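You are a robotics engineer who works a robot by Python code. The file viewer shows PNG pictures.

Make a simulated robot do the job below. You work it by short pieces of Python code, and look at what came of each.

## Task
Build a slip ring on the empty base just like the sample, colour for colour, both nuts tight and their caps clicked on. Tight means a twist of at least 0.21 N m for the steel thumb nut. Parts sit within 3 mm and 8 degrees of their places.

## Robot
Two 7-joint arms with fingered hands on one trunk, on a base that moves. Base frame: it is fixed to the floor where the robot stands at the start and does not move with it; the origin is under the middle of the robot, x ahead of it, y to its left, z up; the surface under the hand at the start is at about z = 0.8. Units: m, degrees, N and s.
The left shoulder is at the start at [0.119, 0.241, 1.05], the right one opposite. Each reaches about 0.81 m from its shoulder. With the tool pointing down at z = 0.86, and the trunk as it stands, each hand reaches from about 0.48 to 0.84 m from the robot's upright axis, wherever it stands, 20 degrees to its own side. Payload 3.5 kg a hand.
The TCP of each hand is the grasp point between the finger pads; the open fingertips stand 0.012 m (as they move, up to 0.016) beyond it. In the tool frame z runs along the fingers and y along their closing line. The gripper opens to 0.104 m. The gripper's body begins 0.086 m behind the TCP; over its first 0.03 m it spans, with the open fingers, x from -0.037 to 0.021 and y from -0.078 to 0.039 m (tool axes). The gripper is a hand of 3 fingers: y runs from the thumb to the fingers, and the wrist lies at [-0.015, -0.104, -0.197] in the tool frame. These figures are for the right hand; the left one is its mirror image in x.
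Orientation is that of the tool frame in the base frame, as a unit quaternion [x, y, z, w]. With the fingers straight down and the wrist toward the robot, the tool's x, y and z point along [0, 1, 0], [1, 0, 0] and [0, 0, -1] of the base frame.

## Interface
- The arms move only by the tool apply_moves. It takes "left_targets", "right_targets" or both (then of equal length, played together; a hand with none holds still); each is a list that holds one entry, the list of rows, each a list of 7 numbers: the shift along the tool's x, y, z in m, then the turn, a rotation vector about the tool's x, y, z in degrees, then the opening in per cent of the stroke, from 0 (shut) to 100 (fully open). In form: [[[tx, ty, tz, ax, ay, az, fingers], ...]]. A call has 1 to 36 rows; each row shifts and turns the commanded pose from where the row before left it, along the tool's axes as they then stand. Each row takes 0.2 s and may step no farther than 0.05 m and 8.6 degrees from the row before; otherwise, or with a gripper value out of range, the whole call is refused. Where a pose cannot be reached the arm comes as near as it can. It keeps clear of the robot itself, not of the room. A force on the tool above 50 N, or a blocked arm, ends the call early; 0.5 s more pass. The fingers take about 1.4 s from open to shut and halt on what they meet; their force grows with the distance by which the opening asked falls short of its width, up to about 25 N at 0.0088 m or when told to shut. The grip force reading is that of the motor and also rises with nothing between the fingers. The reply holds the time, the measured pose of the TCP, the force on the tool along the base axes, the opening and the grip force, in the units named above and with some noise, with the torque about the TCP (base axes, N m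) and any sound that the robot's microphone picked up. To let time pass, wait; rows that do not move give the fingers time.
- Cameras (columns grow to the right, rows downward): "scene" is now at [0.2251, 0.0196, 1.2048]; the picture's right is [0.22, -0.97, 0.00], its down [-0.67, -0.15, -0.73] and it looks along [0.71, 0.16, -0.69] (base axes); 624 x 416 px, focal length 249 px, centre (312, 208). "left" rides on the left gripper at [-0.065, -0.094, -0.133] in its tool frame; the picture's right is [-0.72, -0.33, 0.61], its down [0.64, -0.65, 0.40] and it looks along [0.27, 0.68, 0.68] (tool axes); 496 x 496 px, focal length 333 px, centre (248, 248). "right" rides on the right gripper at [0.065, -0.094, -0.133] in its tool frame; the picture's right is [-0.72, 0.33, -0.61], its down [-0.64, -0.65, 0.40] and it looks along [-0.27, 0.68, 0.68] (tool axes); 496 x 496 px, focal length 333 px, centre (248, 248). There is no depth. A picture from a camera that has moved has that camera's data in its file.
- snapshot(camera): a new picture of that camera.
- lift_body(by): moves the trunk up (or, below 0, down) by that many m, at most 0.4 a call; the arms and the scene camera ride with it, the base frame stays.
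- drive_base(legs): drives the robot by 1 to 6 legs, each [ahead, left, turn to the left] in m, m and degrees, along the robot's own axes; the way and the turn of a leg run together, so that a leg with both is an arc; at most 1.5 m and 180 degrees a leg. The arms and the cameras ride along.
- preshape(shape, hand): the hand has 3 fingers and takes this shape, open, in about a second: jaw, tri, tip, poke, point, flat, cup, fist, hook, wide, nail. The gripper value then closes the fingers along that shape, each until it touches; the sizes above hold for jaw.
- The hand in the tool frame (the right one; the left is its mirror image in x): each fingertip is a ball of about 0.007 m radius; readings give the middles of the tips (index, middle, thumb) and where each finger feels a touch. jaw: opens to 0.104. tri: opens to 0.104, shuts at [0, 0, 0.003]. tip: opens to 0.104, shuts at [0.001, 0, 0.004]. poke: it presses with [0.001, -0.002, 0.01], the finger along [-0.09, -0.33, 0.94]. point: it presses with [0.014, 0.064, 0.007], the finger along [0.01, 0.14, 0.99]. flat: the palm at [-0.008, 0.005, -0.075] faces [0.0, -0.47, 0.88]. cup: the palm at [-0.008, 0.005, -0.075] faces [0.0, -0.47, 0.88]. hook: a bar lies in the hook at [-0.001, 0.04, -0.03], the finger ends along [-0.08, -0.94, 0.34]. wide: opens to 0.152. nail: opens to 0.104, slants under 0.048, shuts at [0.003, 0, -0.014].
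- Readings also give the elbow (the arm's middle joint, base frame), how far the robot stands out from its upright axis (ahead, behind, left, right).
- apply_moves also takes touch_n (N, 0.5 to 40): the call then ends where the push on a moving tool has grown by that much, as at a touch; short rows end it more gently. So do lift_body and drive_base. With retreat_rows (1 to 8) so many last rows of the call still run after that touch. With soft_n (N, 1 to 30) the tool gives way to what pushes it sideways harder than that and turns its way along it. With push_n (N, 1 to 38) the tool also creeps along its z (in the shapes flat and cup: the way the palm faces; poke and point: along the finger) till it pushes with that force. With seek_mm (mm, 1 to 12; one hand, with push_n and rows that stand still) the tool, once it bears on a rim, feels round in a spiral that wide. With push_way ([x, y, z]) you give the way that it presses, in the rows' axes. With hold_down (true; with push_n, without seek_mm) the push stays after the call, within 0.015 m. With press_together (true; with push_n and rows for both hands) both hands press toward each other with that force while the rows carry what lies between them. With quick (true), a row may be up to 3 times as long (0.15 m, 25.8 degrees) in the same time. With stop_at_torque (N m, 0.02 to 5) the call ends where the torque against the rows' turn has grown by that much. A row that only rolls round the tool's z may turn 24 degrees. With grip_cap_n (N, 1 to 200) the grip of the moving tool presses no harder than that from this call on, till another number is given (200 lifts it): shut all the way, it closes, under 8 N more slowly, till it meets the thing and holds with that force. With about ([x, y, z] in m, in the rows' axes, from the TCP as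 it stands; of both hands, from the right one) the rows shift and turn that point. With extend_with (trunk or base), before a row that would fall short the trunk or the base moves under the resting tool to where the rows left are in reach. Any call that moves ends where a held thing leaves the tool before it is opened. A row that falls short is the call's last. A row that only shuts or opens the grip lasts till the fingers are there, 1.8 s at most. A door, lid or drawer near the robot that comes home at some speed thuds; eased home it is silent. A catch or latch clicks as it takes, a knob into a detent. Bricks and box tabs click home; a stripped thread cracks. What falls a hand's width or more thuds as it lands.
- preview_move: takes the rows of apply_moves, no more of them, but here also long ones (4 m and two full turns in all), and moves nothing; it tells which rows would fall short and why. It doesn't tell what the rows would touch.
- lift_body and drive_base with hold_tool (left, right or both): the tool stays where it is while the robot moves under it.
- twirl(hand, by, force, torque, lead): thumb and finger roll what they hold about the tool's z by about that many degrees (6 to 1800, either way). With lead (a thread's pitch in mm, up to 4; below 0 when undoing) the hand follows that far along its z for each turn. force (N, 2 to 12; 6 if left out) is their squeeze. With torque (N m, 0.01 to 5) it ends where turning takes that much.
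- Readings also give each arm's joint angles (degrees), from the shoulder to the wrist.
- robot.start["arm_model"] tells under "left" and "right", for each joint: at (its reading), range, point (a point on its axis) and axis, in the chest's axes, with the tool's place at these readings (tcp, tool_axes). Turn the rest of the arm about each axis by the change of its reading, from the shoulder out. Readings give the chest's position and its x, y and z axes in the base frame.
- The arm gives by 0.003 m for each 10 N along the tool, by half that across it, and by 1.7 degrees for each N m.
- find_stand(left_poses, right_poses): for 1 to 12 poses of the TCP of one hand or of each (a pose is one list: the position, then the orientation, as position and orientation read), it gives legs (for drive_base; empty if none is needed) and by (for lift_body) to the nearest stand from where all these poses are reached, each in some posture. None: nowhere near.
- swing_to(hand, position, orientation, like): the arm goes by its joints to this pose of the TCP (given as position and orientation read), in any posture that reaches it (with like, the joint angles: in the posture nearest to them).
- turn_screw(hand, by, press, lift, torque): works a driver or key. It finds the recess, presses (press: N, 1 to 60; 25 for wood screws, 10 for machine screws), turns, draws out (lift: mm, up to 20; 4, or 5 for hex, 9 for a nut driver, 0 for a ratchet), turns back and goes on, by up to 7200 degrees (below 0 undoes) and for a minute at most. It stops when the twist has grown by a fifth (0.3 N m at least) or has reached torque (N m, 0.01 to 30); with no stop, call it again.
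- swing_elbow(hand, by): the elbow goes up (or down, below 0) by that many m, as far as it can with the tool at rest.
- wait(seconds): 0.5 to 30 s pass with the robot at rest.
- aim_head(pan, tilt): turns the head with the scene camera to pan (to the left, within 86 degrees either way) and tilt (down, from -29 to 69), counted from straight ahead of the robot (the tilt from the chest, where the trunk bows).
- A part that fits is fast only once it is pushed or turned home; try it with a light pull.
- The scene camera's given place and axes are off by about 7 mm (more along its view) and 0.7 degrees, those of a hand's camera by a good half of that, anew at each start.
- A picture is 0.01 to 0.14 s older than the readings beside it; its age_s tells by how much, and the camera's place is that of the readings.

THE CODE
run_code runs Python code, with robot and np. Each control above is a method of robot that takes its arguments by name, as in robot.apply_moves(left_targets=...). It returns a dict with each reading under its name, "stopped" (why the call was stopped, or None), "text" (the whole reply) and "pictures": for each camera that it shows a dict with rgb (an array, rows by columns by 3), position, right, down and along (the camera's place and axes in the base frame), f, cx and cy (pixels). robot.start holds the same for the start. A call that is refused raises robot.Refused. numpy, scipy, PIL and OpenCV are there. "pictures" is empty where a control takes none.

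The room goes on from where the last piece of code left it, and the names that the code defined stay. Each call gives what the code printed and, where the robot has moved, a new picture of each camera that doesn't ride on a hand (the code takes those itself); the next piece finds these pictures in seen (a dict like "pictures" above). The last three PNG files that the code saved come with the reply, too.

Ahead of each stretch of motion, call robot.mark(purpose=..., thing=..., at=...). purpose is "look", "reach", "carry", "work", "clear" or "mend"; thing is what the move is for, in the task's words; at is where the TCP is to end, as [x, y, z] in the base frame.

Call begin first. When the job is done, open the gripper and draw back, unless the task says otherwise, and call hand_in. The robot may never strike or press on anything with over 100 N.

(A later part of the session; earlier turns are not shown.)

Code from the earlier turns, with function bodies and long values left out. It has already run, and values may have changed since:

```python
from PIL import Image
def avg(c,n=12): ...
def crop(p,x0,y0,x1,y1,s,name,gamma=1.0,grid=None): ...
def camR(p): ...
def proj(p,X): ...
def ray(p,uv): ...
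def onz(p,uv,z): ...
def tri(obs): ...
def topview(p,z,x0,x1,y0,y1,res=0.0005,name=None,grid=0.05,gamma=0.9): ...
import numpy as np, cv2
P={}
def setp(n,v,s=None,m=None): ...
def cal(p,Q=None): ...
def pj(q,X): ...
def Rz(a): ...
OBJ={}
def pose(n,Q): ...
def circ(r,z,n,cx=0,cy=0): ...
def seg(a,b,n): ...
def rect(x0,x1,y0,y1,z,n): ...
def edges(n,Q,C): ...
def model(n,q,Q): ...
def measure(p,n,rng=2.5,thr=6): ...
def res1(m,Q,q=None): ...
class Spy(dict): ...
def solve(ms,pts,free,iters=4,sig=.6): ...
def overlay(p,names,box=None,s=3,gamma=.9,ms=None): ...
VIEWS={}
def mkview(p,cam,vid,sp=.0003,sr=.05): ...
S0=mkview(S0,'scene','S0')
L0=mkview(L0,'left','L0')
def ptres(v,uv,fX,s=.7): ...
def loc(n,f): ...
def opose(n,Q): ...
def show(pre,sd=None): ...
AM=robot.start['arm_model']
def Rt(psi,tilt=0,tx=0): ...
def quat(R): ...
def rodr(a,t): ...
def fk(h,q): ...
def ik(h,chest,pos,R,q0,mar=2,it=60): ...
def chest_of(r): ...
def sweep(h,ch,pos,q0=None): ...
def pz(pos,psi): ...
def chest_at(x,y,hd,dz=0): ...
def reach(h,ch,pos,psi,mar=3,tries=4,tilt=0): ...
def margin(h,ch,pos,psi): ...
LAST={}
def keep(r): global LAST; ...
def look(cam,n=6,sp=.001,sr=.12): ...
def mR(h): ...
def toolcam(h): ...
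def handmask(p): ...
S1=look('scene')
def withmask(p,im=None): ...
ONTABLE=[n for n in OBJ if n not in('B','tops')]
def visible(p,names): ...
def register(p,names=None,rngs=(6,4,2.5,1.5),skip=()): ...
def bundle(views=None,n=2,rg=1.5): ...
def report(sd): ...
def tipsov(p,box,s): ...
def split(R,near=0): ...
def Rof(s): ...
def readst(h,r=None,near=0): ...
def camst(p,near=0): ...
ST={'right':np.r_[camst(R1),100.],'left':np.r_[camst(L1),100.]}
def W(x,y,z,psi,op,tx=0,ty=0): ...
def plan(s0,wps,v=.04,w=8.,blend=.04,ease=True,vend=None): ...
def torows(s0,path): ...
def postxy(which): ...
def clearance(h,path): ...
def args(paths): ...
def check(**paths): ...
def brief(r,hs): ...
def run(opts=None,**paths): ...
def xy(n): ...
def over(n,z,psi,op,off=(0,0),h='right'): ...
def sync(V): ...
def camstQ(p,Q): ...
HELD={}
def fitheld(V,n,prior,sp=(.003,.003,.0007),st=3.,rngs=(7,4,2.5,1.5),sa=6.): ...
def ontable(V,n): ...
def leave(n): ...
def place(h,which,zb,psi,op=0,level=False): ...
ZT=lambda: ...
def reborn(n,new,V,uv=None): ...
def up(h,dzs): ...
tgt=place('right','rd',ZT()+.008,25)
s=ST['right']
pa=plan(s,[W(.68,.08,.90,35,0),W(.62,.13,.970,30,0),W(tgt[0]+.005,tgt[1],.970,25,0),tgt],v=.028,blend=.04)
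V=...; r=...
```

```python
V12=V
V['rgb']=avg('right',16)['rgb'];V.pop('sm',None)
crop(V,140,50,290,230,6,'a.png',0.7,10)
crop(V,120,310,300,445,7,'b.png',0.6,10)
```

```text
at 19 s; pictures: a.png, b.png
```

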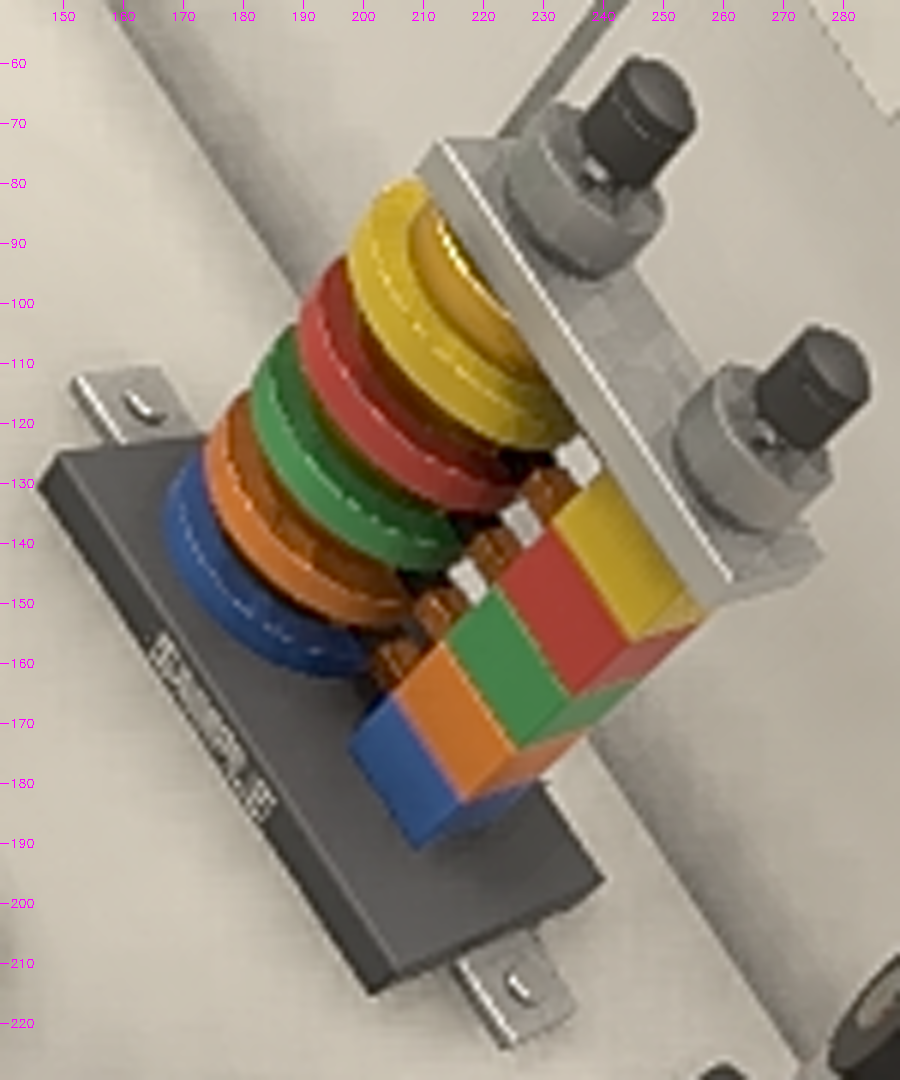

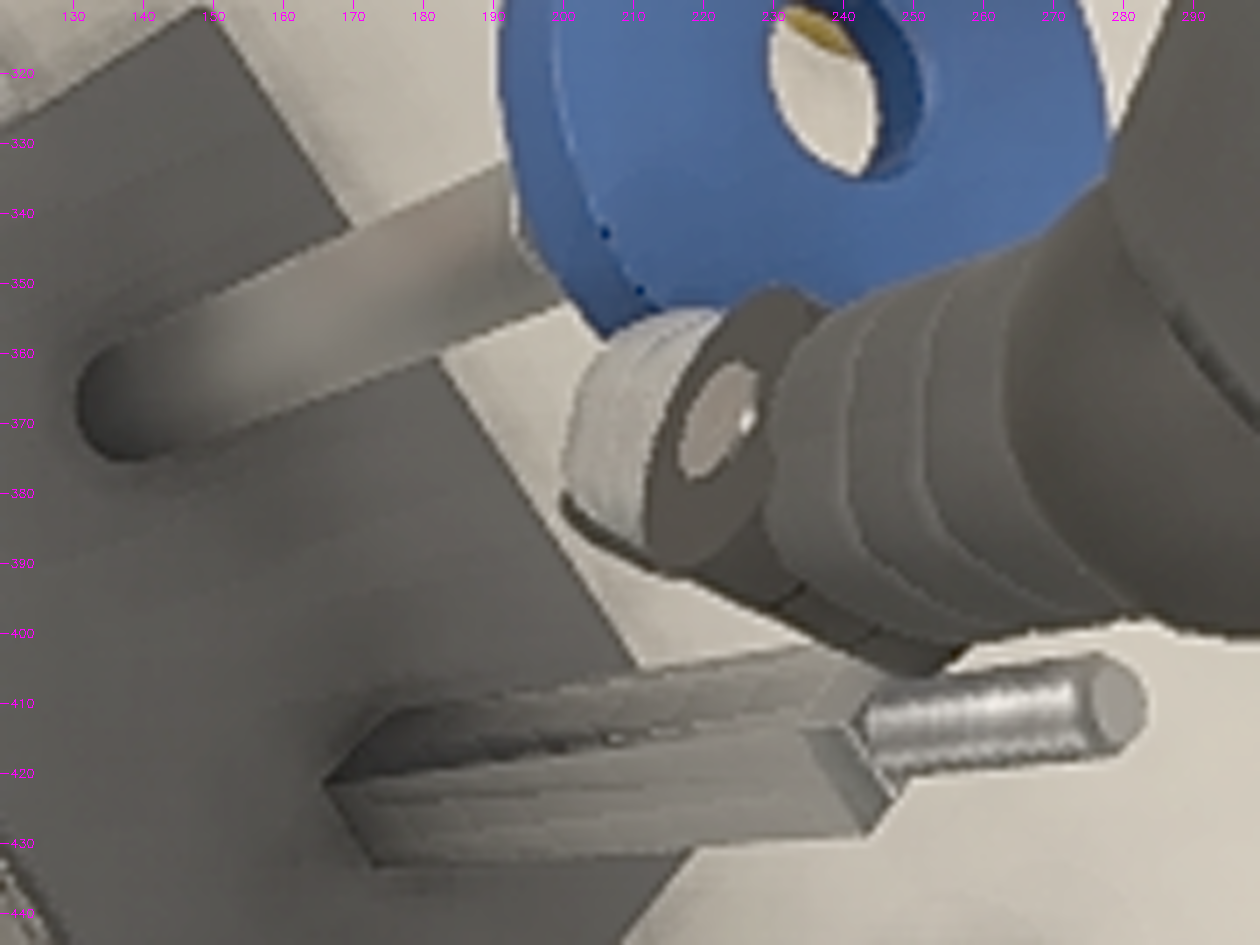

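```python
_edges0=edges
for k,v in {'post.R':.007,'post.s':.0058,'post.r':.004,'post.Hs':.102}.items(): setp(k,v,.002)
LV={'rd':.012,'sq':.012}   # lowest free height of each post over the table
def edges(n,Q,C):
    k=OBJ[n]
    if k not in('prd','psq','trd','tsq'): return _edges0(n,Q,C)
    cy=Q['post.o']+(1 if k[1:]=='rd' else -1)*Q['post.d']/2;E=[]
    def sil(r,z0,z1,m):
        d=C[:2]-[0,cy];D=np.linalg.norm(d);a=np.arctan2(d[1],d[0]);b=np.arccos(min(r/D,1))
        for s in (1,-1):
            x,y=r*np.cos(a+s*b),cy+r*np.sin(a+s*b);X,T=seg((x,y,z0),(x,y,z1),m);E.append((X,T,np.ones(m)))
    if k=='prd':
        sil(Q['post.R'],.012,.100,24);X,T,N=circ(Q['post.R'],Q['base.h'],24,0,cy);d=C-X;d[:,2]=0
        E.append((X,T,((d*N).sum(1)/np.linalg.norm(d,axis=1)>.3)*1.))
    elif k=='psq':
        a=Q['post.s']
        for sx in(1,-1):
            for sy in(1,-1):
                X,T=seg((sx*a,cy+sy*a,.012),(sx*a,cy+sy*a,.1),24);f1=sx*(C[0]-sx*a)>0;f2=sy*(C[1]-cy-sy*a)>0
                E.append((X,T,np.full(24,1. if f1!=f2 else 0.)))
        X,T,N=rect(-a,a,cy-a,cy+a,Q['base.h'],4);d=C-X;d[:,2]=0;E.append((X,T,((d*N).sum(1)>0)*1.))
    else:
        sil(Q['post.r'],.112,.133,8);X,T,N=circ(Q['post.rt'],Q['post.H'],20,0,cy);d=C-X;d[:,2]=0
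        E.append((X,T,((d*N).sum(1)/np.linalg.norm(d,axis=1)<-.3)*1.))
    return [np.concatenate(z) for z in zip(*E)]
for k in('prd','psq','trd','tsq'):OBJ[k]=k
FIX=['B','prd','psq','trd','tsq']
def opose(n,Q): return pose('B' if OBJ[n] in('tops','prd','psq','trd','tsq') else n,Q)
def hullmask(V,X,grow=3):
    m=np.zeros(V['rgb'].shape[:2],np.uint8);u=pj(cal(V),X);cv2.fillConvexPoly(m,cv2.convexHull(u.round().astype(np.int32)),1)
    return cv2.dilate(m,np.ones((2*grow+1,)*2,np.uint8))>0
def shape_pts(k):
    if k=='holder': a=.0132;return np.array([[x,y,z] for x in(-a,.036) for y in(-a,a) for z in(0,.018)])
    if k=='bridge': return np.array([[x,y,z] for x in(-.046,.046) for y in(-.015,.015) for z in(0,.008)])
    return np.vstack([circ(P[k+'.R'],z,24)[0] for z in(0,P[k+'.h']+.0005)])
_measure0=measure
def measure(p,n,rng=2.5,thr=6):
    m0=p.get('mask');ex=p.get('hide',{})
    if ex and n!='H':
        mm=np.zeros(p['rgb'].shape[:2],bool) if m0 is None else m0.copy()
        for key,(mk,exc) in ex.items():
            if n not in exc: mm|=mk
        p['mask']=mm
    try: return _measure0(p,n,rng,thr)
    finally: p['mask']=m0
def hideheld(V,n):
    pos,R=camstQ(V,P);c,M=HELD[V['cam']];V.setdefault('hide',{})['held']=(hullmask(V,(shape_pts(OBJ[n])@M.T+c)@R.T+pos,4),())
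def hidestack(V):
    t,R=pose('B',P)
    for w,r in(('rd',.029),('sq',.021)):
        top=LV[w] if LV[w]>.013 else None
        c=postxy(w)
        if top: V.setdefault('hide',{})['st'+w]=(hullmask(V,np.vstack([circ(r,P['zt']+z,24,*c)[0] for z in(.01,top)]),2),('t'+w,))
        V.setdefault('hide',{})['po'+w]=(hullmask(V,np.vstack([circ(.008,P['zt']+z,12,*c)[0] for z in(.01,.136)]),2),('p'+w,'t'+w))
def register(p,names=None,rngs=(6,4,2.5,1.5),skip=(),held=None,quiet=False):
    if names is None: names=ONTABLE+FIX
    if held: hideheld(p,held)
    hidestack(p)
    p['objs']=[n for n in visible(p,names) if n not in skip]
    for rg in rngs:
        ms=[measure(p,n,rg) for n in p['objs']]
        sd=solve(ms,[],lambda k:k.startswith(p['id']+'.'),3)
    p['objs']=[m['n'] for m in ms if len(m['i'])>=8];p['ms']=ms
    if not quiet: show([p['id']],sd)
    print({m['n']:(len(m['i']),round(float(np.median(np.abs(res1(m,P)))),2)) for m in ms if len(m['i'])})
register(V,held='dB',rngs=(2.5,))
for v in(S0,S1): hidestack(v);v['objs']=[o for o in v['objs'] if o not in FIX]+FIX
hidestack(L0);L0['objs']+=['prd','psq']
sd=bundle(n=3,rg=2);report(sd);print(sync(V))
HELD['right']=fitheld(V,'dB',HELD['right']);print('hole - post mm',(xy('H')-postxy('rd'))*1000)
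Image.fromarray(overlay(V,FIX+['H'],(110,260,310,460),6,.7)).save('a.png')
```

```text
R12.p0=-0.90±0.20  R12.r0=-0.00±0.02  R12.p1=-0.96±0.12  R12.r1=-0.11±0.05  R12.p2=0.29±0.24  R12.r2=-0.03±0.02
{'dG': (81, 0.09), 'b2': (47, 0.15), 'b4': (60, 0.11), 'c1': (14, 0.1), 'hB': (41, 0.12), 'hO': (41, 0.11), 'B': (41, 0.12), 'prd': (50, 0.22), 'psq': (53, 0.21), 'tsq': (16, 0.42)}
zt=800.00±0.51
scene.p0=5.96±1.69  scene.r0=0.48±0.10  scene.p1=1.79±1.48  scene.r1=0.17±0.15  scene.p2=2.32±1.46  scene.r2=-0.02±0.15
left.p0=-2.15±1.66  left.r0=0.18±0.16  left.p1=-0.36±1.78  left.r1=0.04±0.15  left.p2=5.29±1.45  left.r2=0.05±0.15
right.p0=-3.28±1.37  right.r0=0.63±0.13  right.p1=1.29±1.53  right.r1=0.45±0.10  right.p2=-4.32±1.15  right.r2=0.13±0.13
disc.R=26.90±0.07  disc.r=7.79±0.05  disc.h=7.27±0.09  brass.R=19.86±0.06  brass.r=7.98±0.06  brass.h=9.54±0.10  nut.R=12.90±0.09  nut.r=4.73±0.13  nut.h=13.77±0.36  cap.R=7.73±0.05  cap.h=12.83±0.13
holder.a=12.96±0.05  holder.b=6.28±0.07  holder.h=17.72±0.15  bridge.a=44.84±0.19  bridge.b=14.62±0.16  bridge.h=8.90±0.46  bridge.r=8.16±0.19  bridge.s=7.54±0.22
base.a=35.72±0.16  base.b=61.91±0.20  base.h=10.81±0.48  post.d=54.24±0.17  post.H=136.88±0.69  post.rt=3.24±0.41  post.o=-0.01±0.13  post.R=6.96±0.06  post.s=5.82±0.05  post.r=3.81±0.09  post.Hs=102.00
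B.x=527.83±1.51  B.y=153.57±1.58  B.a=3.43±0.20
[ 0.5283  0.1849  0.9572 25.1276 -0.2919  0.2255  0.    ]
H.x=526.52±0.55  H.y=182.20±0.16  H.z=944.56±0.60  H.a=-10.19  H.tx=-0.48±1.15  H.ty=0.76±0.85
held in tool mm [-1.7 -2.7 12.6] edges 43 res 0.13
hole - post mm [0.3106 1.5593]
at 19 s; pictures: a.png
```

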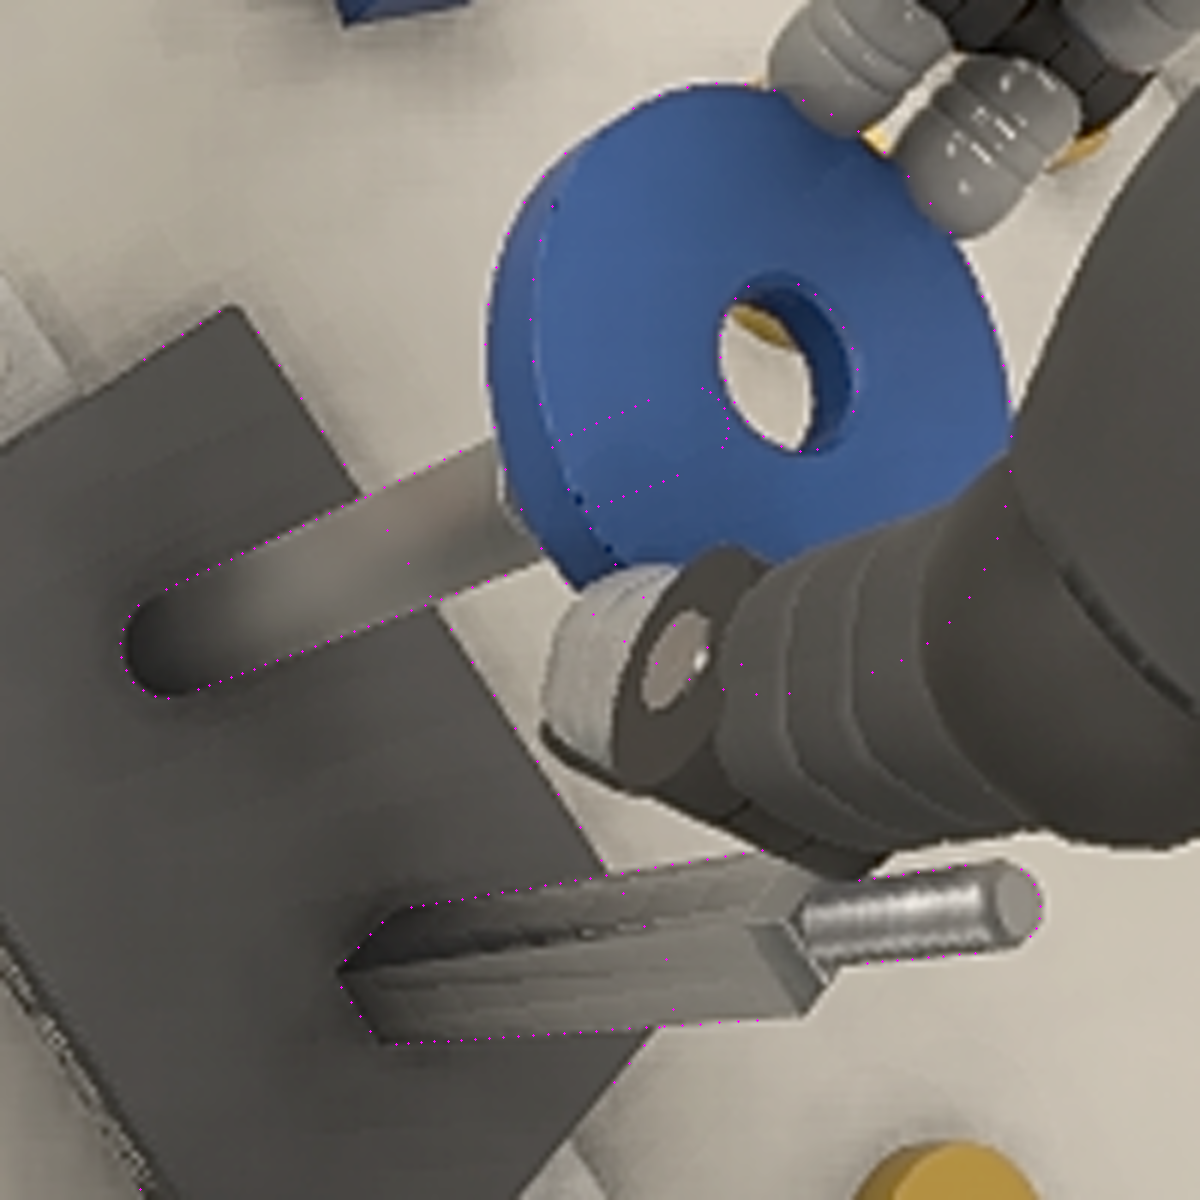

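```python
def lower(h,which,zb,psi=None,touch=3.,v=.005,level=False):
    psi=ST[h][3] if psi is None else psi
    a=place(h,which,ZT()+.001,psi,ST[h][6],level);b=place(h,which,zb,psi,ST[h][6],level)
    pa=plan(ST[h],[a,b],v=v,blend=.002,ease=False);print(len(pa),clearance(h,pa))
    return run(dict(touch_n=touch),**{h:pa})
r=lower('right','rd',.866)
V=look('right');register(V,held='dB');print(sync(V))
HELD['right']=fitheld(V,'dB',HELD['right']);print('hole - post mm',(xy('H')-postxy('rd'))*1000)
Image.fromarray(overlay(V,FIX+['H'],None,2.4,.7)).save('a.png')
```

```text
16 {'rd': (np.float64(-0.009), 'thumb'), 'sq': (np.float64(0.028), 'thumb')}
right t 22.7 read [ 0.5277  0.1821  0.8794 25.1631  0.0876  0.3517] est [ 0.5279  0.1833  0.8786 25.1276  0.      0.      0.    ] F [0.7, 0.2, -0.1] open 0.0452 grip 4.8 q [107.9, 3.7, -86.5, 113.1, 56.4, -90.2, 86.4]
  {'right_touch': [[0.004, 0.0223, 0.0036], [-0.0103, 0.0219, 0.0039], [-0.0012, -0.0292, 0.0036]], "right joints allow a turn about the tool's z of": [80.0, -170.0]}
R13.p0=-1.03±0.14  R13.r0=-0.06±0.02  R13.p1=-0.29±0.13  R13.r1=0.02±0.04  R13.p2=-0.12±0.20  R13.r2=0.01±0.02
{'dG': (82, 0.12), 'b2': (43, 0.12), 'b4': (60, 0.13), 'hB': (41, 0.12), 'hO': (48, 0.12), 'B': (25, 0.01), 'prd': (12, 0.56), 'psq': (28, 0.25)}
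[ 0.5284  0.1828  0.8788 25.1049  0.1728  0.3283  0.    ]
H.x=526.36±0.69  H.y=180.15±0.18  H.z=866.16±0.64  H.a=-10.21  H.tx=-0.34±1.43  H.ty=0.88±1.71
held in tool mm [-1.6 -2.9 12.6] edges 30 res 0.12
hole - post mm [ 0.1564 -0.4913]
at 23 s; pictures: scene, a.png
```

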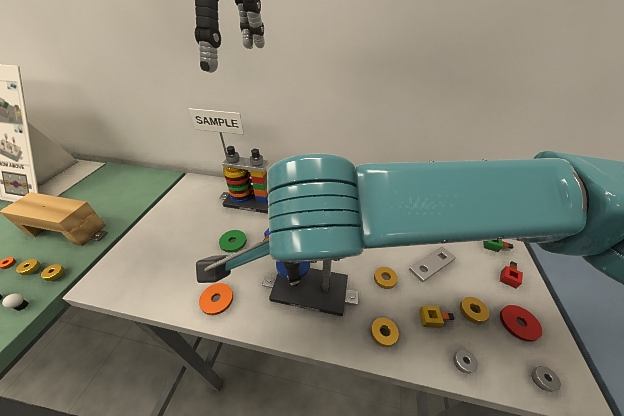

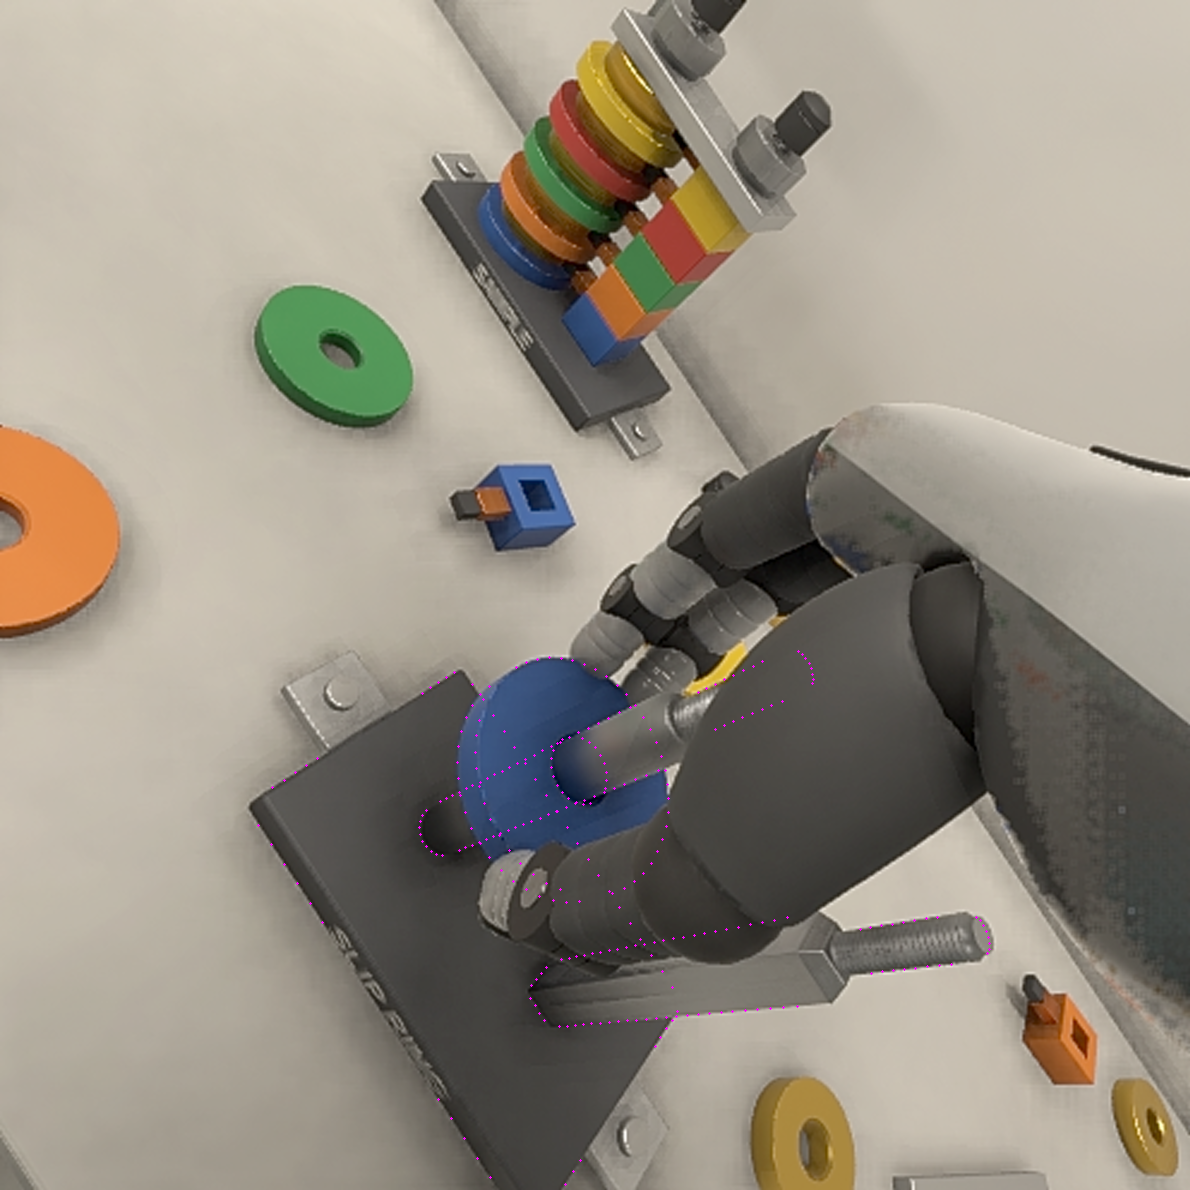

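```python
ZS=.968
def release(h,op):
    s=ST[h].copy();s[6]=op;return run(**{h:np.array([s])})
def reach_path(h,n,psi,op,off=(-.001,-.001),via=(),zg=.0145,v=.04,s0=None,rise=True):
    s=(ST[h] if s0 is None else s0).copy();g=over(n,P['zt']+zg,psi,op,off,h);a=g.copy();a[2]=P['zt']+.065;wp=[]
    if rise:
        u=s.copy();u[2]=ZS+.004;u[4:6]=0;wp.append(u)
    wp+=list(via)+[a,g]
    return plan(s,wp,v=v,blend=.022),g
robot.mark(purpose="clear",thing="blue disc",at=[ST['right'][0],ST['right'][1],ZS])
s0=ST['right'].copy();s0[6]=60
pa,g=reach_path('right','b2',35,50,via=[W(.568,.07,.962,32,52)],s0=s0);print(np.round(pa,3))
if check(right=pa):
    release('right',60);LV['rd']=.02
    robot.mark(purpose="reach",thing="brass ring",at=list(g[:3]))
    r=run(right=pa)
    V=look('right');register(V);print(sync(V),ontable(V,'b2')[0])
    Image.fromarray(overlay(V,V['objs'],None,2)).save('a.png')
```

```text
[[ 0.528  0.183  0.898 25.105  0.138  0.262 60.   ]
 [ 0.528  0.183  0.936 25.105  0.067  0.128 60.   ]
 [ 0.532  0.173  0.969 25.724  0.004  0.007 59.281]
 [ 0.544  0.137  0.968 27.898  0.     0.    56.76 ]
 [ 0.557  0.101  0.965 30.077  0.     0.    54.231]
 [ 0.569  0.069  0.953 32.137  0.     0.    51.978]
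 [ 0.575  0.052  0.92  33.307  0.     0.    51.129]
 [ 0.581  0.038  0.885 34.375  0.     0.    50.417]
 [ 0.584  0.029  0.849 34.989  0.     0.    50.008]
 [ 0.584  0.029  0.824 35.     0.     0.    50.   ]
 [ 0.584  0.029  0.814 35.     0.     0.    50.   ]]
right 11 rows; near: {'rd': (np.float64(0.02), 'thumb'), 'sq': (np.float64(0.018), 'thumb')}
right t 23.9 read [ 0.5277  0.1821  0.8796 25.1631  0.0876  0.3517] est [ 0.5284  0.1828  0.8788 25.1049  0.1728  0.3283 60.    ] F [0.6, -0.2, 0.4] open 0.0621 grip 0.0 q [107.9, 3.7, -86.5, 113.1, 56.4, -90.2, 86.4]
  {'left_mean force': [0.19, 0.05, 0.03], 'right_mean force': [0.05, 0.27, -0.1], "right joints allow a turn about the tool's z of": [80.0, -170.0]}
right t 26.5 read [ 0.5839  0.027   0.8139 34.7177 -0.0048 -0.2562] est [ 0.5842  0.0292  0.8145 35.      0.      0.     50.    ] F [-0.1, 0.2, -0.2] open 0.0526 grip 0.0 q [93.5, 38.7, -84.6, 126.0, 49.4, -72.8, 58.5]
  {"right joints allow a turn about the tool's z of": [120.0, -210.0]}
R14.p0=0.16±0.06  R14.r0=0.03±0.02  R14.p1=-0.37±0.07  R14.r1=-0.05±0.03  R14.p2=-0.62±0.15  R14.r2=0.02±0.02
{'dY': (83, 0.12), 'b1': (40, 0.37), 'b2': (41, 0.13), 'b4': (36, 0.13), 'b5': (60, 0.12), 'c1': (29, 0.13), 'B': (23, 0.13), 'prd': (3, 0.13), 'psq': (40, 0.24)}
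[ 0.5844  0.0278  0.8149 34.6629  0.0376 -0.3105 50.    ] [ 0.0004 -0.0005  0.0149]
at 27 s; pictures: scene, a.png
```

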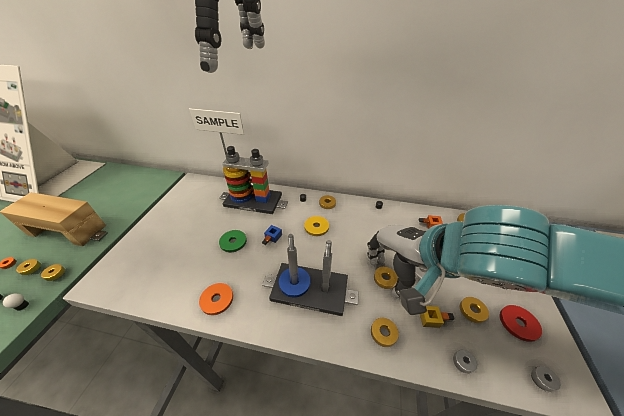

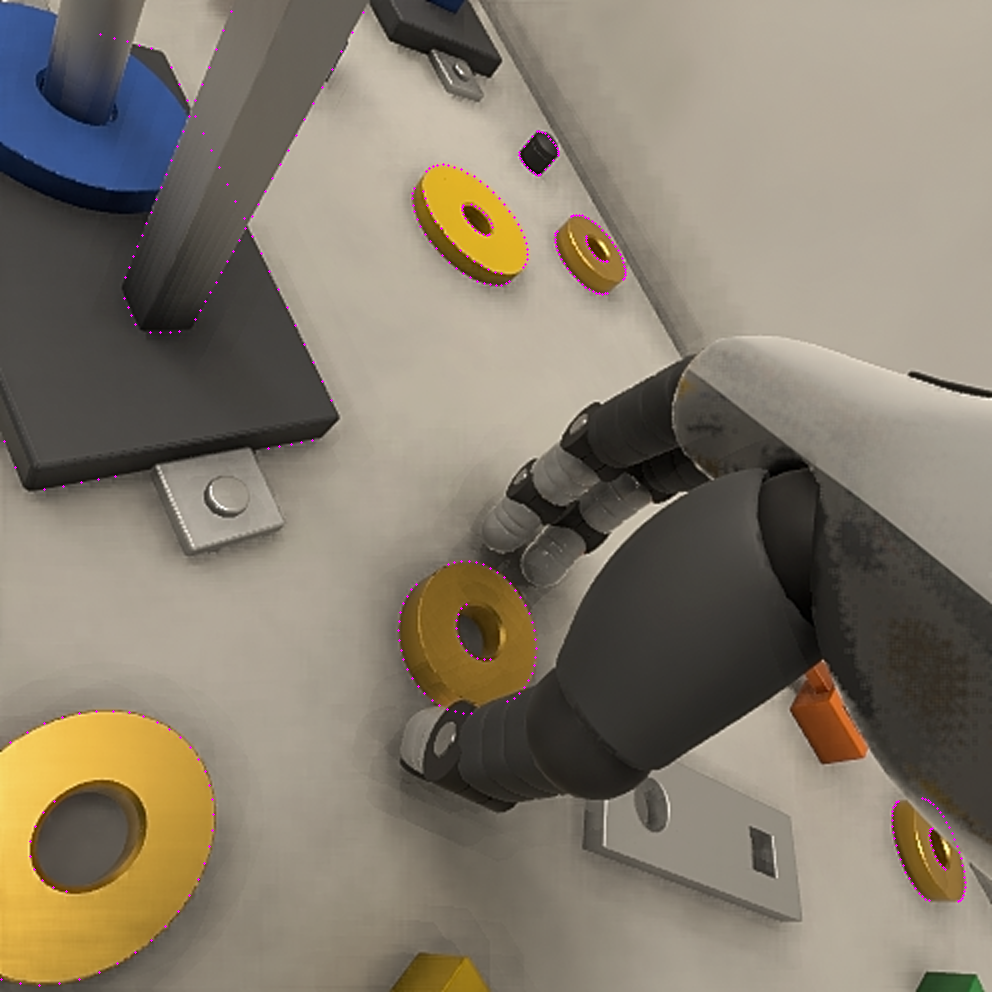

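```python
def grip(h,n,cap,off=(-.0015,-.001),push=3,nclose=2,psi=None):
    s=ST[h];g=over(n,s[2],s[3] if psi is None else psi,s[6],off,h);c=g.copy();c[6]=0
    rows=[g,g,g]+[c]*nclose
    r=run(dict(push_n=push,grip_cap_n=cap),**{h:np.array(rows)})
    V=look(h);register(V,skip=(n,),quiet=True);sync(V)
    HELD[h]=fitheld(V,n,ontable(V,n),sp=(.003,.003,.0003),st=.5,sa=8)
    return r,V
def carry_path(h,n,which,psi,via=(),v=.035,w=8.,hover=.008,z1=.90):
    s=ST[h].copy();tgt=place(h,which,ZT()+hover,psi);t1=tgt.copy();t1[2]+=.013
    l=up(h,[.003,.007,.012]);s1=l[-1]
    if len(via)==0:
        d=tgt[:2]-s[:2];D=np.linalg.norm(d);f=max(0,1-.11/D)
        m=t1.copy();m[:2]=s[:2]+d*f;m[3]=s[3]+(psi-s[3])*max(f,.5);via=[m]
    u=s1.copy();u[2]=.86;u[4:6]=0
    return np.vstack([l,plan(s1,[u]+list(via)+[t1,tgt],v=v,w=w,blend=.035)]),tgt
def hovercheck(h,n,which,name='a.png'):
    V=look(h);register(V,held=n,quiet=True);print(sync(V))
    HELD[h]=fitheld(V,n,HELD[h]);print('hole - post mm',(xy('H')-postxy(which))*1000,'yaw off',(np.degrees(P['H.a']-P['B.a'])-90+180)%360-180)
    Image.fromarray(overlay(V,V['objs']+['H'],None,2,.8)).save(name);return V
r,V=grip('right','b2',8)
Image.fromarray(overlay(V,['H'],(150,200,350,420),4)).save('b.png')
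if r['right_gripper_force']>5:
    leave('b2');pa,tgt=carry_path('right','b2','rd',25);print(np.round(pa,3))
    if check(right=pa):
        robot.mark(purpose="carry",thing="brass ring onto the round post",at=[tgt[0],tgt[1],.878])
        r=run(right=pa);V=hovercheck('right','b2','rd')
```

```text
right t 29.1 read [ 0.5834  0.0297  0.8117 34.563   0.      0.    ] est [ 0.5834  0.0297  0.8117 34.563   0.      0.      0.    ] F [0.1, 0.5, 2.5] open 0.0334 grip 8.1 q [93.1, 38.2, -84.7, 125.5, 49.4, -72.7, 58.5]
  {'left_mean force': [-0.05, 0.02, 0.04], 'right_mean force': [0.32, 0.19, 1.86], 'right_touch': [[0.0074, 0.0189, 0.0076], [-0.0105, 0.0169, 0.0041], [-0.0011, -0.0208, 0.0032]], "right joints allow a turn about the tool's z of": [120.0, -210.0]}
{'dY': (83, 0.13), 'b1': (39, 0.33), 'b4': (31, 0.1), 'b5': (60, 0.1), 'c1': (29, 0.13), 'br': (35, 0.52), 'B': (24, 0.08), 'prd': (2, 0.02), 'psq': (38, 0.15)}
H.x=584.24±0.29  H.y=27.34±0.19  H.z=800.00±0.29  H.a=-0.00  H.tx=-0.03±0.49  H.ty=-0.02±0.49
held in tool mm [-2.1 -1.  12.1] edges 19 res 0.13
[[ 0.584  0.03   0.815 34.598  0.01   0.086  0.   ]
 [ 0.584  0.03   0.822 34.598  0.01   0.086  0.   ]
 [ 0.584  0.03   0.834 34.598  0.01   0.086  0.   ]
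 [ 0.584  0.03   0.85  34.586  0.004  0.036  0.   ]
 [ 0.581  0.039  0.879 33.749  0.     0.002  0.   ]
 [ 0.576  0.051  0.907 32.562  0.     0.     0.   ]
 [ 0.571  0.064  0.934 31.354  0.     0.     0.   ]
 [ 0.565  0.081  0.959 30.018  0.     0.     0.   ]
 [ 0.555  0.107  0.97  28.539  0.     0.     0.   ]
 [ 0.544  0.136  0.97  27.188  0.     0.     0.   ]
 [ 0.533  0.165  0.97  25.842  0.     0.     0.   ]
 [ 0.526  0.183  0.965 25.014  0.     0.     0.   ]
 [ 0.526  0.183  0.957 25.     0.     0.     0.   ]]
right 13 rows; near: {'sq': (np.float64(0.018), 'thumb'), 'rd': (np.float64(0.005), 'thumb')}
right t 32.2 read [ 0.5229  0.1838  0.9558 25.4793 -0.2549  0.0254] est [ 0.5263  0.183   0.957  25.      0.      0.      0.    ] F [-0.3, -0.4, -0.6] open 0.0324 grip 7.1 q [115.0, 2.7, -77.4, 110.4, 66.0, -95.4, 82.2]
  {'right_touch': [[0.005, 0.0176, 0.0042], [-0.0089, 0.0163, 0.0038], [-0.0022, -0.0214, 0.0028]], "right joints allow a turn about the tool's z of": [80.0, -160.0]}
{'dY': (2, 0.06), 'dG': (81, 0.12), 'b4': (60, 0.12), 'c1': (17, 0.12), 'hB': (41, 0.12), 'hO': (45, 0.12), 'B': (42, 0.12), 'prd': (15, 0.13), 'psq': (49, 0.13), 'tsq': (24, 0.12)}
[ 0.5239  0.1829  0.9564 25.5233 -0.1165 -0.0209  0.    ]
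H.x=524.05±0.73  H.y=180.27±0.24  H.z=944.15±0.66  H.a=-9.07  H.tx=-0.10±1.59  H.ty=-0.47±2.36
held in tool mm [-2.4 -1.  12.3] edges 20 res 0.25
hole - post mm [-2.163  -0.3701] yaw off -102.50173817706255
at 32 s; pictures: scene, b.png, a.png
```

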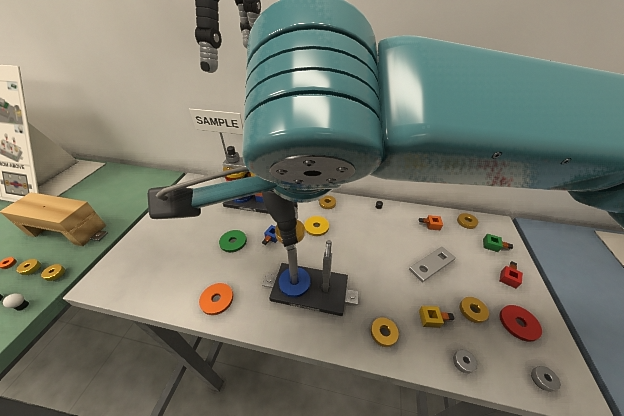

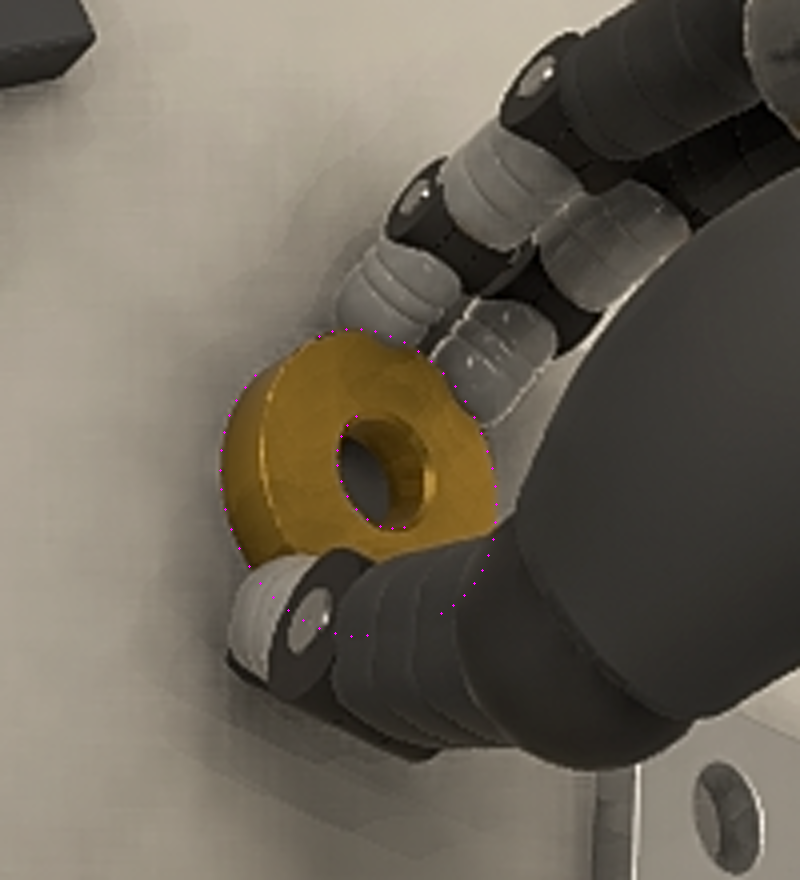

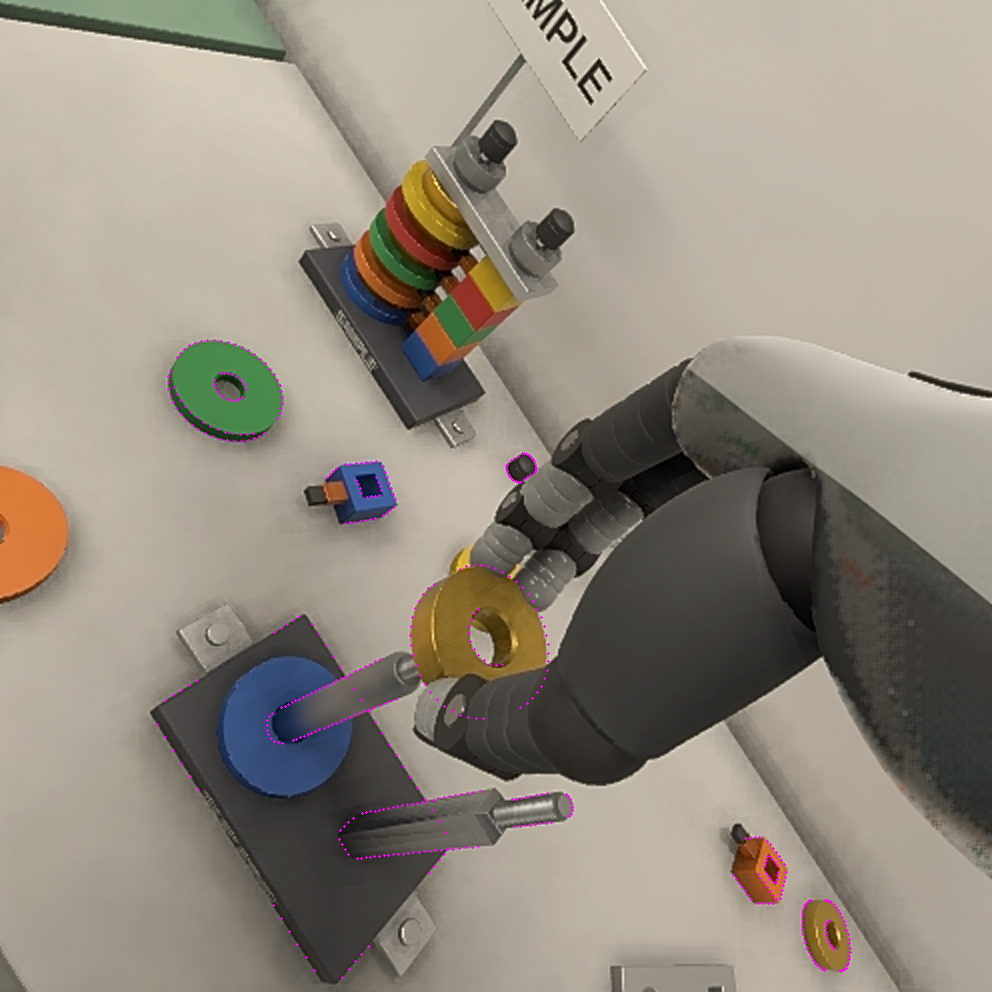

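```python
r=lower('right','rd',.866)
V=hovercheck('right','b2','rd')
sd=bundle([v for v in VIEWS.values() if v['objs']],n=1);report(sd);print(sync(V))
for ps in(-102.6,77.4):
    g=over('hB',.816,ps,36,(-.002,0),'left');print(ps,g,clearance('left',[g]))
CH=chest_of(LAST)
def follow(h,path,q0=None):
    q=np.array(LAST[h+'_joint angles'] if q0 is None else q0,float);worst=0;lo,hi=np.array(AM[h]['range']).T;mm=999
    for s in path:
        q,e=ik(h,CH,s[:3],Rof(s),q,mar=0);worst=max(worst,e)
    return round(worst,4),np.round(q)
for a,b in((-102.6,-176.6),(77.4,3.4)):
    pa=plan(ST['left'],[W(.623,.27,.95,a,36),W(.623,.26,.816,a,36),W(.623,.26,.97,a,36),W(*postxy('sq'),.97,b,36),W(*postxy('sq'),.88,b,36)])
    print(a,follow('left',pa),clearance('left',pa))
```

```text
16 {'rd': (np.float64(-0.009), 'thumb'), 'sq': (np.float64(0.029), 'thumb')}
right t 35.8 read [ 0.5268  0.183   0.8775 25.0049 -0.0351  0.1583] est [ 0.5261  0.1832  0.8783 25.5233  0.      0.      0.    ] F [-1.1, 0.7, -1.1] open 0.0311 grip 8.2 q [107.7, 3.3, -86.5, 113.3, 56.0, -90.8, 86.7]
  {'right_touch': [[0.0052, 0.017, 0.0038], [-0.0095, 0.0173, 0.0042], [-0.0027, -0.021, 0.0024]], "right joints allow a turn about the tool's z of": [80.0, -170.0]}
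{'dG': (82, 0.12), 'b4': (60, 0.12), 'hB': (41, 0.12), 'hO': (49, 0.12), 'B': (29, 0.01), 'psq': (33, 0.25)}
[ 0.5269  0.1832  0.878  25.0159 -0.0615  0.0224  0.    ]
H.x=526.16±0.73  H.y=180.40±0.35  H.z=865.68±0.66  H.a=-9.58  H.tx=-0.52±2.06  H.ty=-0.12±2.48
held in tool mm [-2.2 -1.8 12.3] edges 18 res 0.15
hole - post mm [-0.0455 -0.2429] yaw off -103.00933501526004
zt=800.07±0.46
scene.p0=5.99±1.59  scene.r0=0.48±0.10  scene.p1=2.26±1.34  scene.r1=0.22±0.13  scene.p2=2.36±1.39  scene.r2=0.03±0.12
left.p0=-1.24±1.51  left.r0=0.25±0.14  left.p1=-0.06±1.62  left.r1=0.05±0.14  left.p2=5.06±1.38  left.r2=0.10±0.13
right.p0=-3.69±1.19  right.r0=0.58±0.09  right.p1=1.90±1.31  right.r1=0.50±0.07  right.p2=-4.78±1.06  right.r2=0.19±0.09
disc.R=26.86±0.06  disc.r=7.79±0.04  disc.h=7.33±0.07  brass.R=19.79±0.05  brass.r=8.07±0.04  brass.h=9.66±0.07  nut.R=12.87±0.09  nut.r=4.73±0.13  nut.h=13.84±0.36  cap.R=7.70±0.04  cap.h=12.89±0.11
holder.a=12.93±0.04  holder.b=6.25±0.06  holder.h=17.77±0.11  bridge.a=44.94±0.16  bridge.b=14.55±0.12  bridge.h=8.36±0.24  bridge.r=8.19±0.16  bridge.s=7.43±0.17
base.a=35.58±0.09  base.b=61.74±0.13  base.h=11.18±0.19  post.d=54.09±0.12  post.H=137.09±0.53  post.rt=3.16±0.33  post.o=-0.09±0.08  post.R=6.95±0.05  post.s=5.82±0.02  post.r=3.85±0.06  post.Hs=102.00
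B.x=527.24±1.39  B.y=153.07±1.41  B.a=3.35±0.13
[ 0.5273  0.183   0.8779 25.0417 -0.0482  0.0111  0.    ]
-102.6 [   0.6209    0.2595    0.816  -102.6       0.        0.       36.    ] {'sample': (np.float64(0.012), 'wrist'), 'sign': (np.float64(0.022), 'wrist')}
77.4 [ 0.6248  0.2586  0.816  77.4     0.      0.     36.    ] {}
-102.6 (np.float64(0.0001), array([ 102.,   11.,  -78.,   80.,  120., -110., -101.])) {'sign': (np.float64(0.019), 'wrist'), 'sample': (np.float64(0.025), 'body'), 'rd': (np.float64(0.021), 'fing'), 'sq': (np.float64(0.01), 'thumb')}
77.4 (np.float64(0.0001), array([123.,  20., -99., 132.,  66., -91., 113.])) {'rd': (np.float64(0.023), 'thumb'), 'sq': (np.float64(0.01), 'thumb')}
at 36 s; pictures: scene, a.png
```

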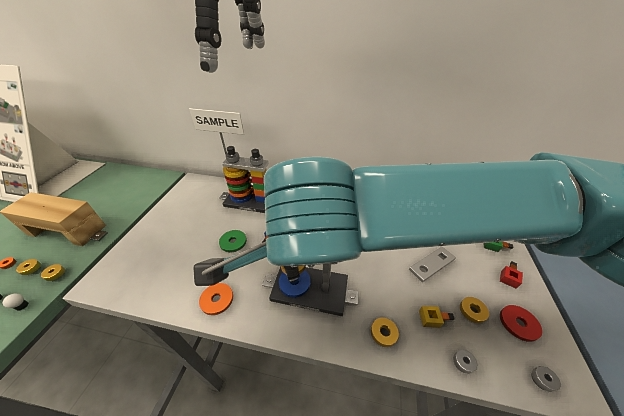

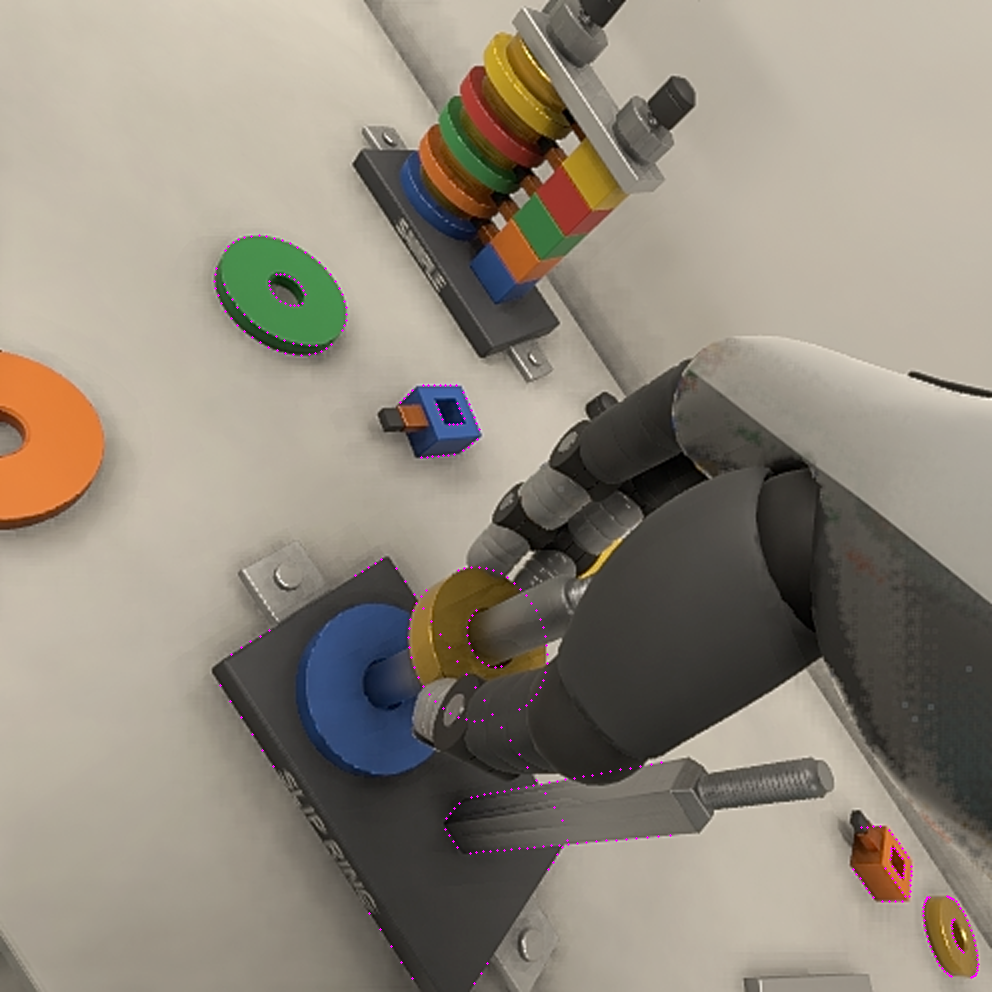

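```python
s0=ST['right'].copy();s0[6]=48
paR,gR=reach_path('right','b3',30,50,via=[W(.545,.05,.966,28,50)],s0=s0)
gL=over('hB',.865,-102.6,38,(-.002,0),'left');m=gL.copy();m[2]=.96;m[3]=-92;m[0]-=.005
paL=plan(ST['left'],[m,gL])
if check(right=paR,left=paL):
    robot.mark(purpose="clear",thing="brass ring",at=[ST['right'][0],ST['right'][1],ZS])
    release('right',48);LV['rd']=.03
    robot.mark(purpose="reach",thing="blue brush holder (left hand), next brass ring (right hand)",at=[gL[0],gL[1],.815])
    r=run(right=paR,left=paL)
    VR=look('right');register(VR);print(sync(VR),ontable(VR,'b3')[0])
    V=look('left');register(V);print(sync(V),ontable(V,'hB')[0])
    Image.fromarray(overlay(V,V['objs'],None,2)).save('a.png');Image.fromarray(overlay(VR,VR['objs'],None,2)).save('b.png')
```

```text
right 14 rows; near: {'rd': (np.float64(0.014), 'thumb'), 'sq': (np.float64(0.023), 'thumb')}
left 16 rows; near: {'sign': (np.float64(0.025), 'wrist')}
right t 37.2 read [ 0.5269  0.1827  0.8776 25.0049 -0.0351  0.1583] est [ 0.5273  0.183   0.8779 25.0417 -0.0482  0.0111 48.    ] F [-0.4, -0.1, -0.1] open 0.0485 grip 0.1 q [107.7, 3.3, -86.5, 113.3, 56.0, -90.8, 86.6]
  {'left_mean force': [-0.12, -0.06, -0.2], 'right_mean force': [0.02, 0.3, -0.28], "right joints allow a turn about the tool's z of": [80.0, -170.0]}
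right t 40.8 read [ 0.5638 -0.1164  0.8132 30.155   0.2557 -0.015 ] est [ 0.5619 -0.1137  0.8146 30.      0.      0.     50.    ] F [-0.1, 0.6, -0.2] open 0.0514 grip 0.0 q [86.1, 69.3, -77.8, 137.1, 55.0, -62.8, 45.8]
left t 40.8 read [   0.623     0.2617    0.8647 -102.4019   -0.265    -0.3171] est [   0.6209    0.2595    0.865  -102.6       0.        0.       38.    ] F [-0.1, -0.8, -0.3] open 0.0399 grip 0.0 q [87.5, 39.7, -58.5, 85.3, 106.8, -90.2, -60.8]
  {"left joints allow a turn about the tool's z of": [110.0, -240.0], "right joints allow a turn about the tool's z of": [110.0, -220.0]}
R18.p0=-0.19±0.11  R18.r0=0.02±0.05  R18.p1=0.21±0.16  R18.r1=-0.06±0.05  R18.p2=-0.39±0.18  R18.r2=0.06±0.03
{'dR': (55, 0.35), 'b3': (42, 0.13), 'n1': (53, 0.67), 'c2': (29, 0.13), 'hY': (46, 0.47), 'br': (36, 0.21)}
[ 0.5652 -0.1154  0.8123 30.2625  0.1685 -0.0825 50.    ] [ 0.0021 -0.003   0.0122]
L19.p0=-0.91±0.12  L19.r0=0.12±0.02  L19.p1=1.26±0.07  L19.r1=-0.03±0.03  L19.p2=-0.04±0.17  L19.r2=0.09±0.02
{'dG': (51, 0.36), 'dR': (80, 0.13), 'b3': (60, 0.13), 'n2': (27, 0.13), 'c1': (30, 0.15), 'hB': (34, 0.18), 'hY': (48, 0.17), 'B': (41, 0.2), 'prd': (13, 0.27), 'psq': (27, 0.12), 'trd': (19, 0.18), 'tsq': (20, 0.57)}
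[   0.6195    0.2614    0.865  -102.4985    0.0285   -0.251    38.    ] [0.0036 0.0017 0.0649]
at 41 s; pictures: scene, a.png, b.png
```

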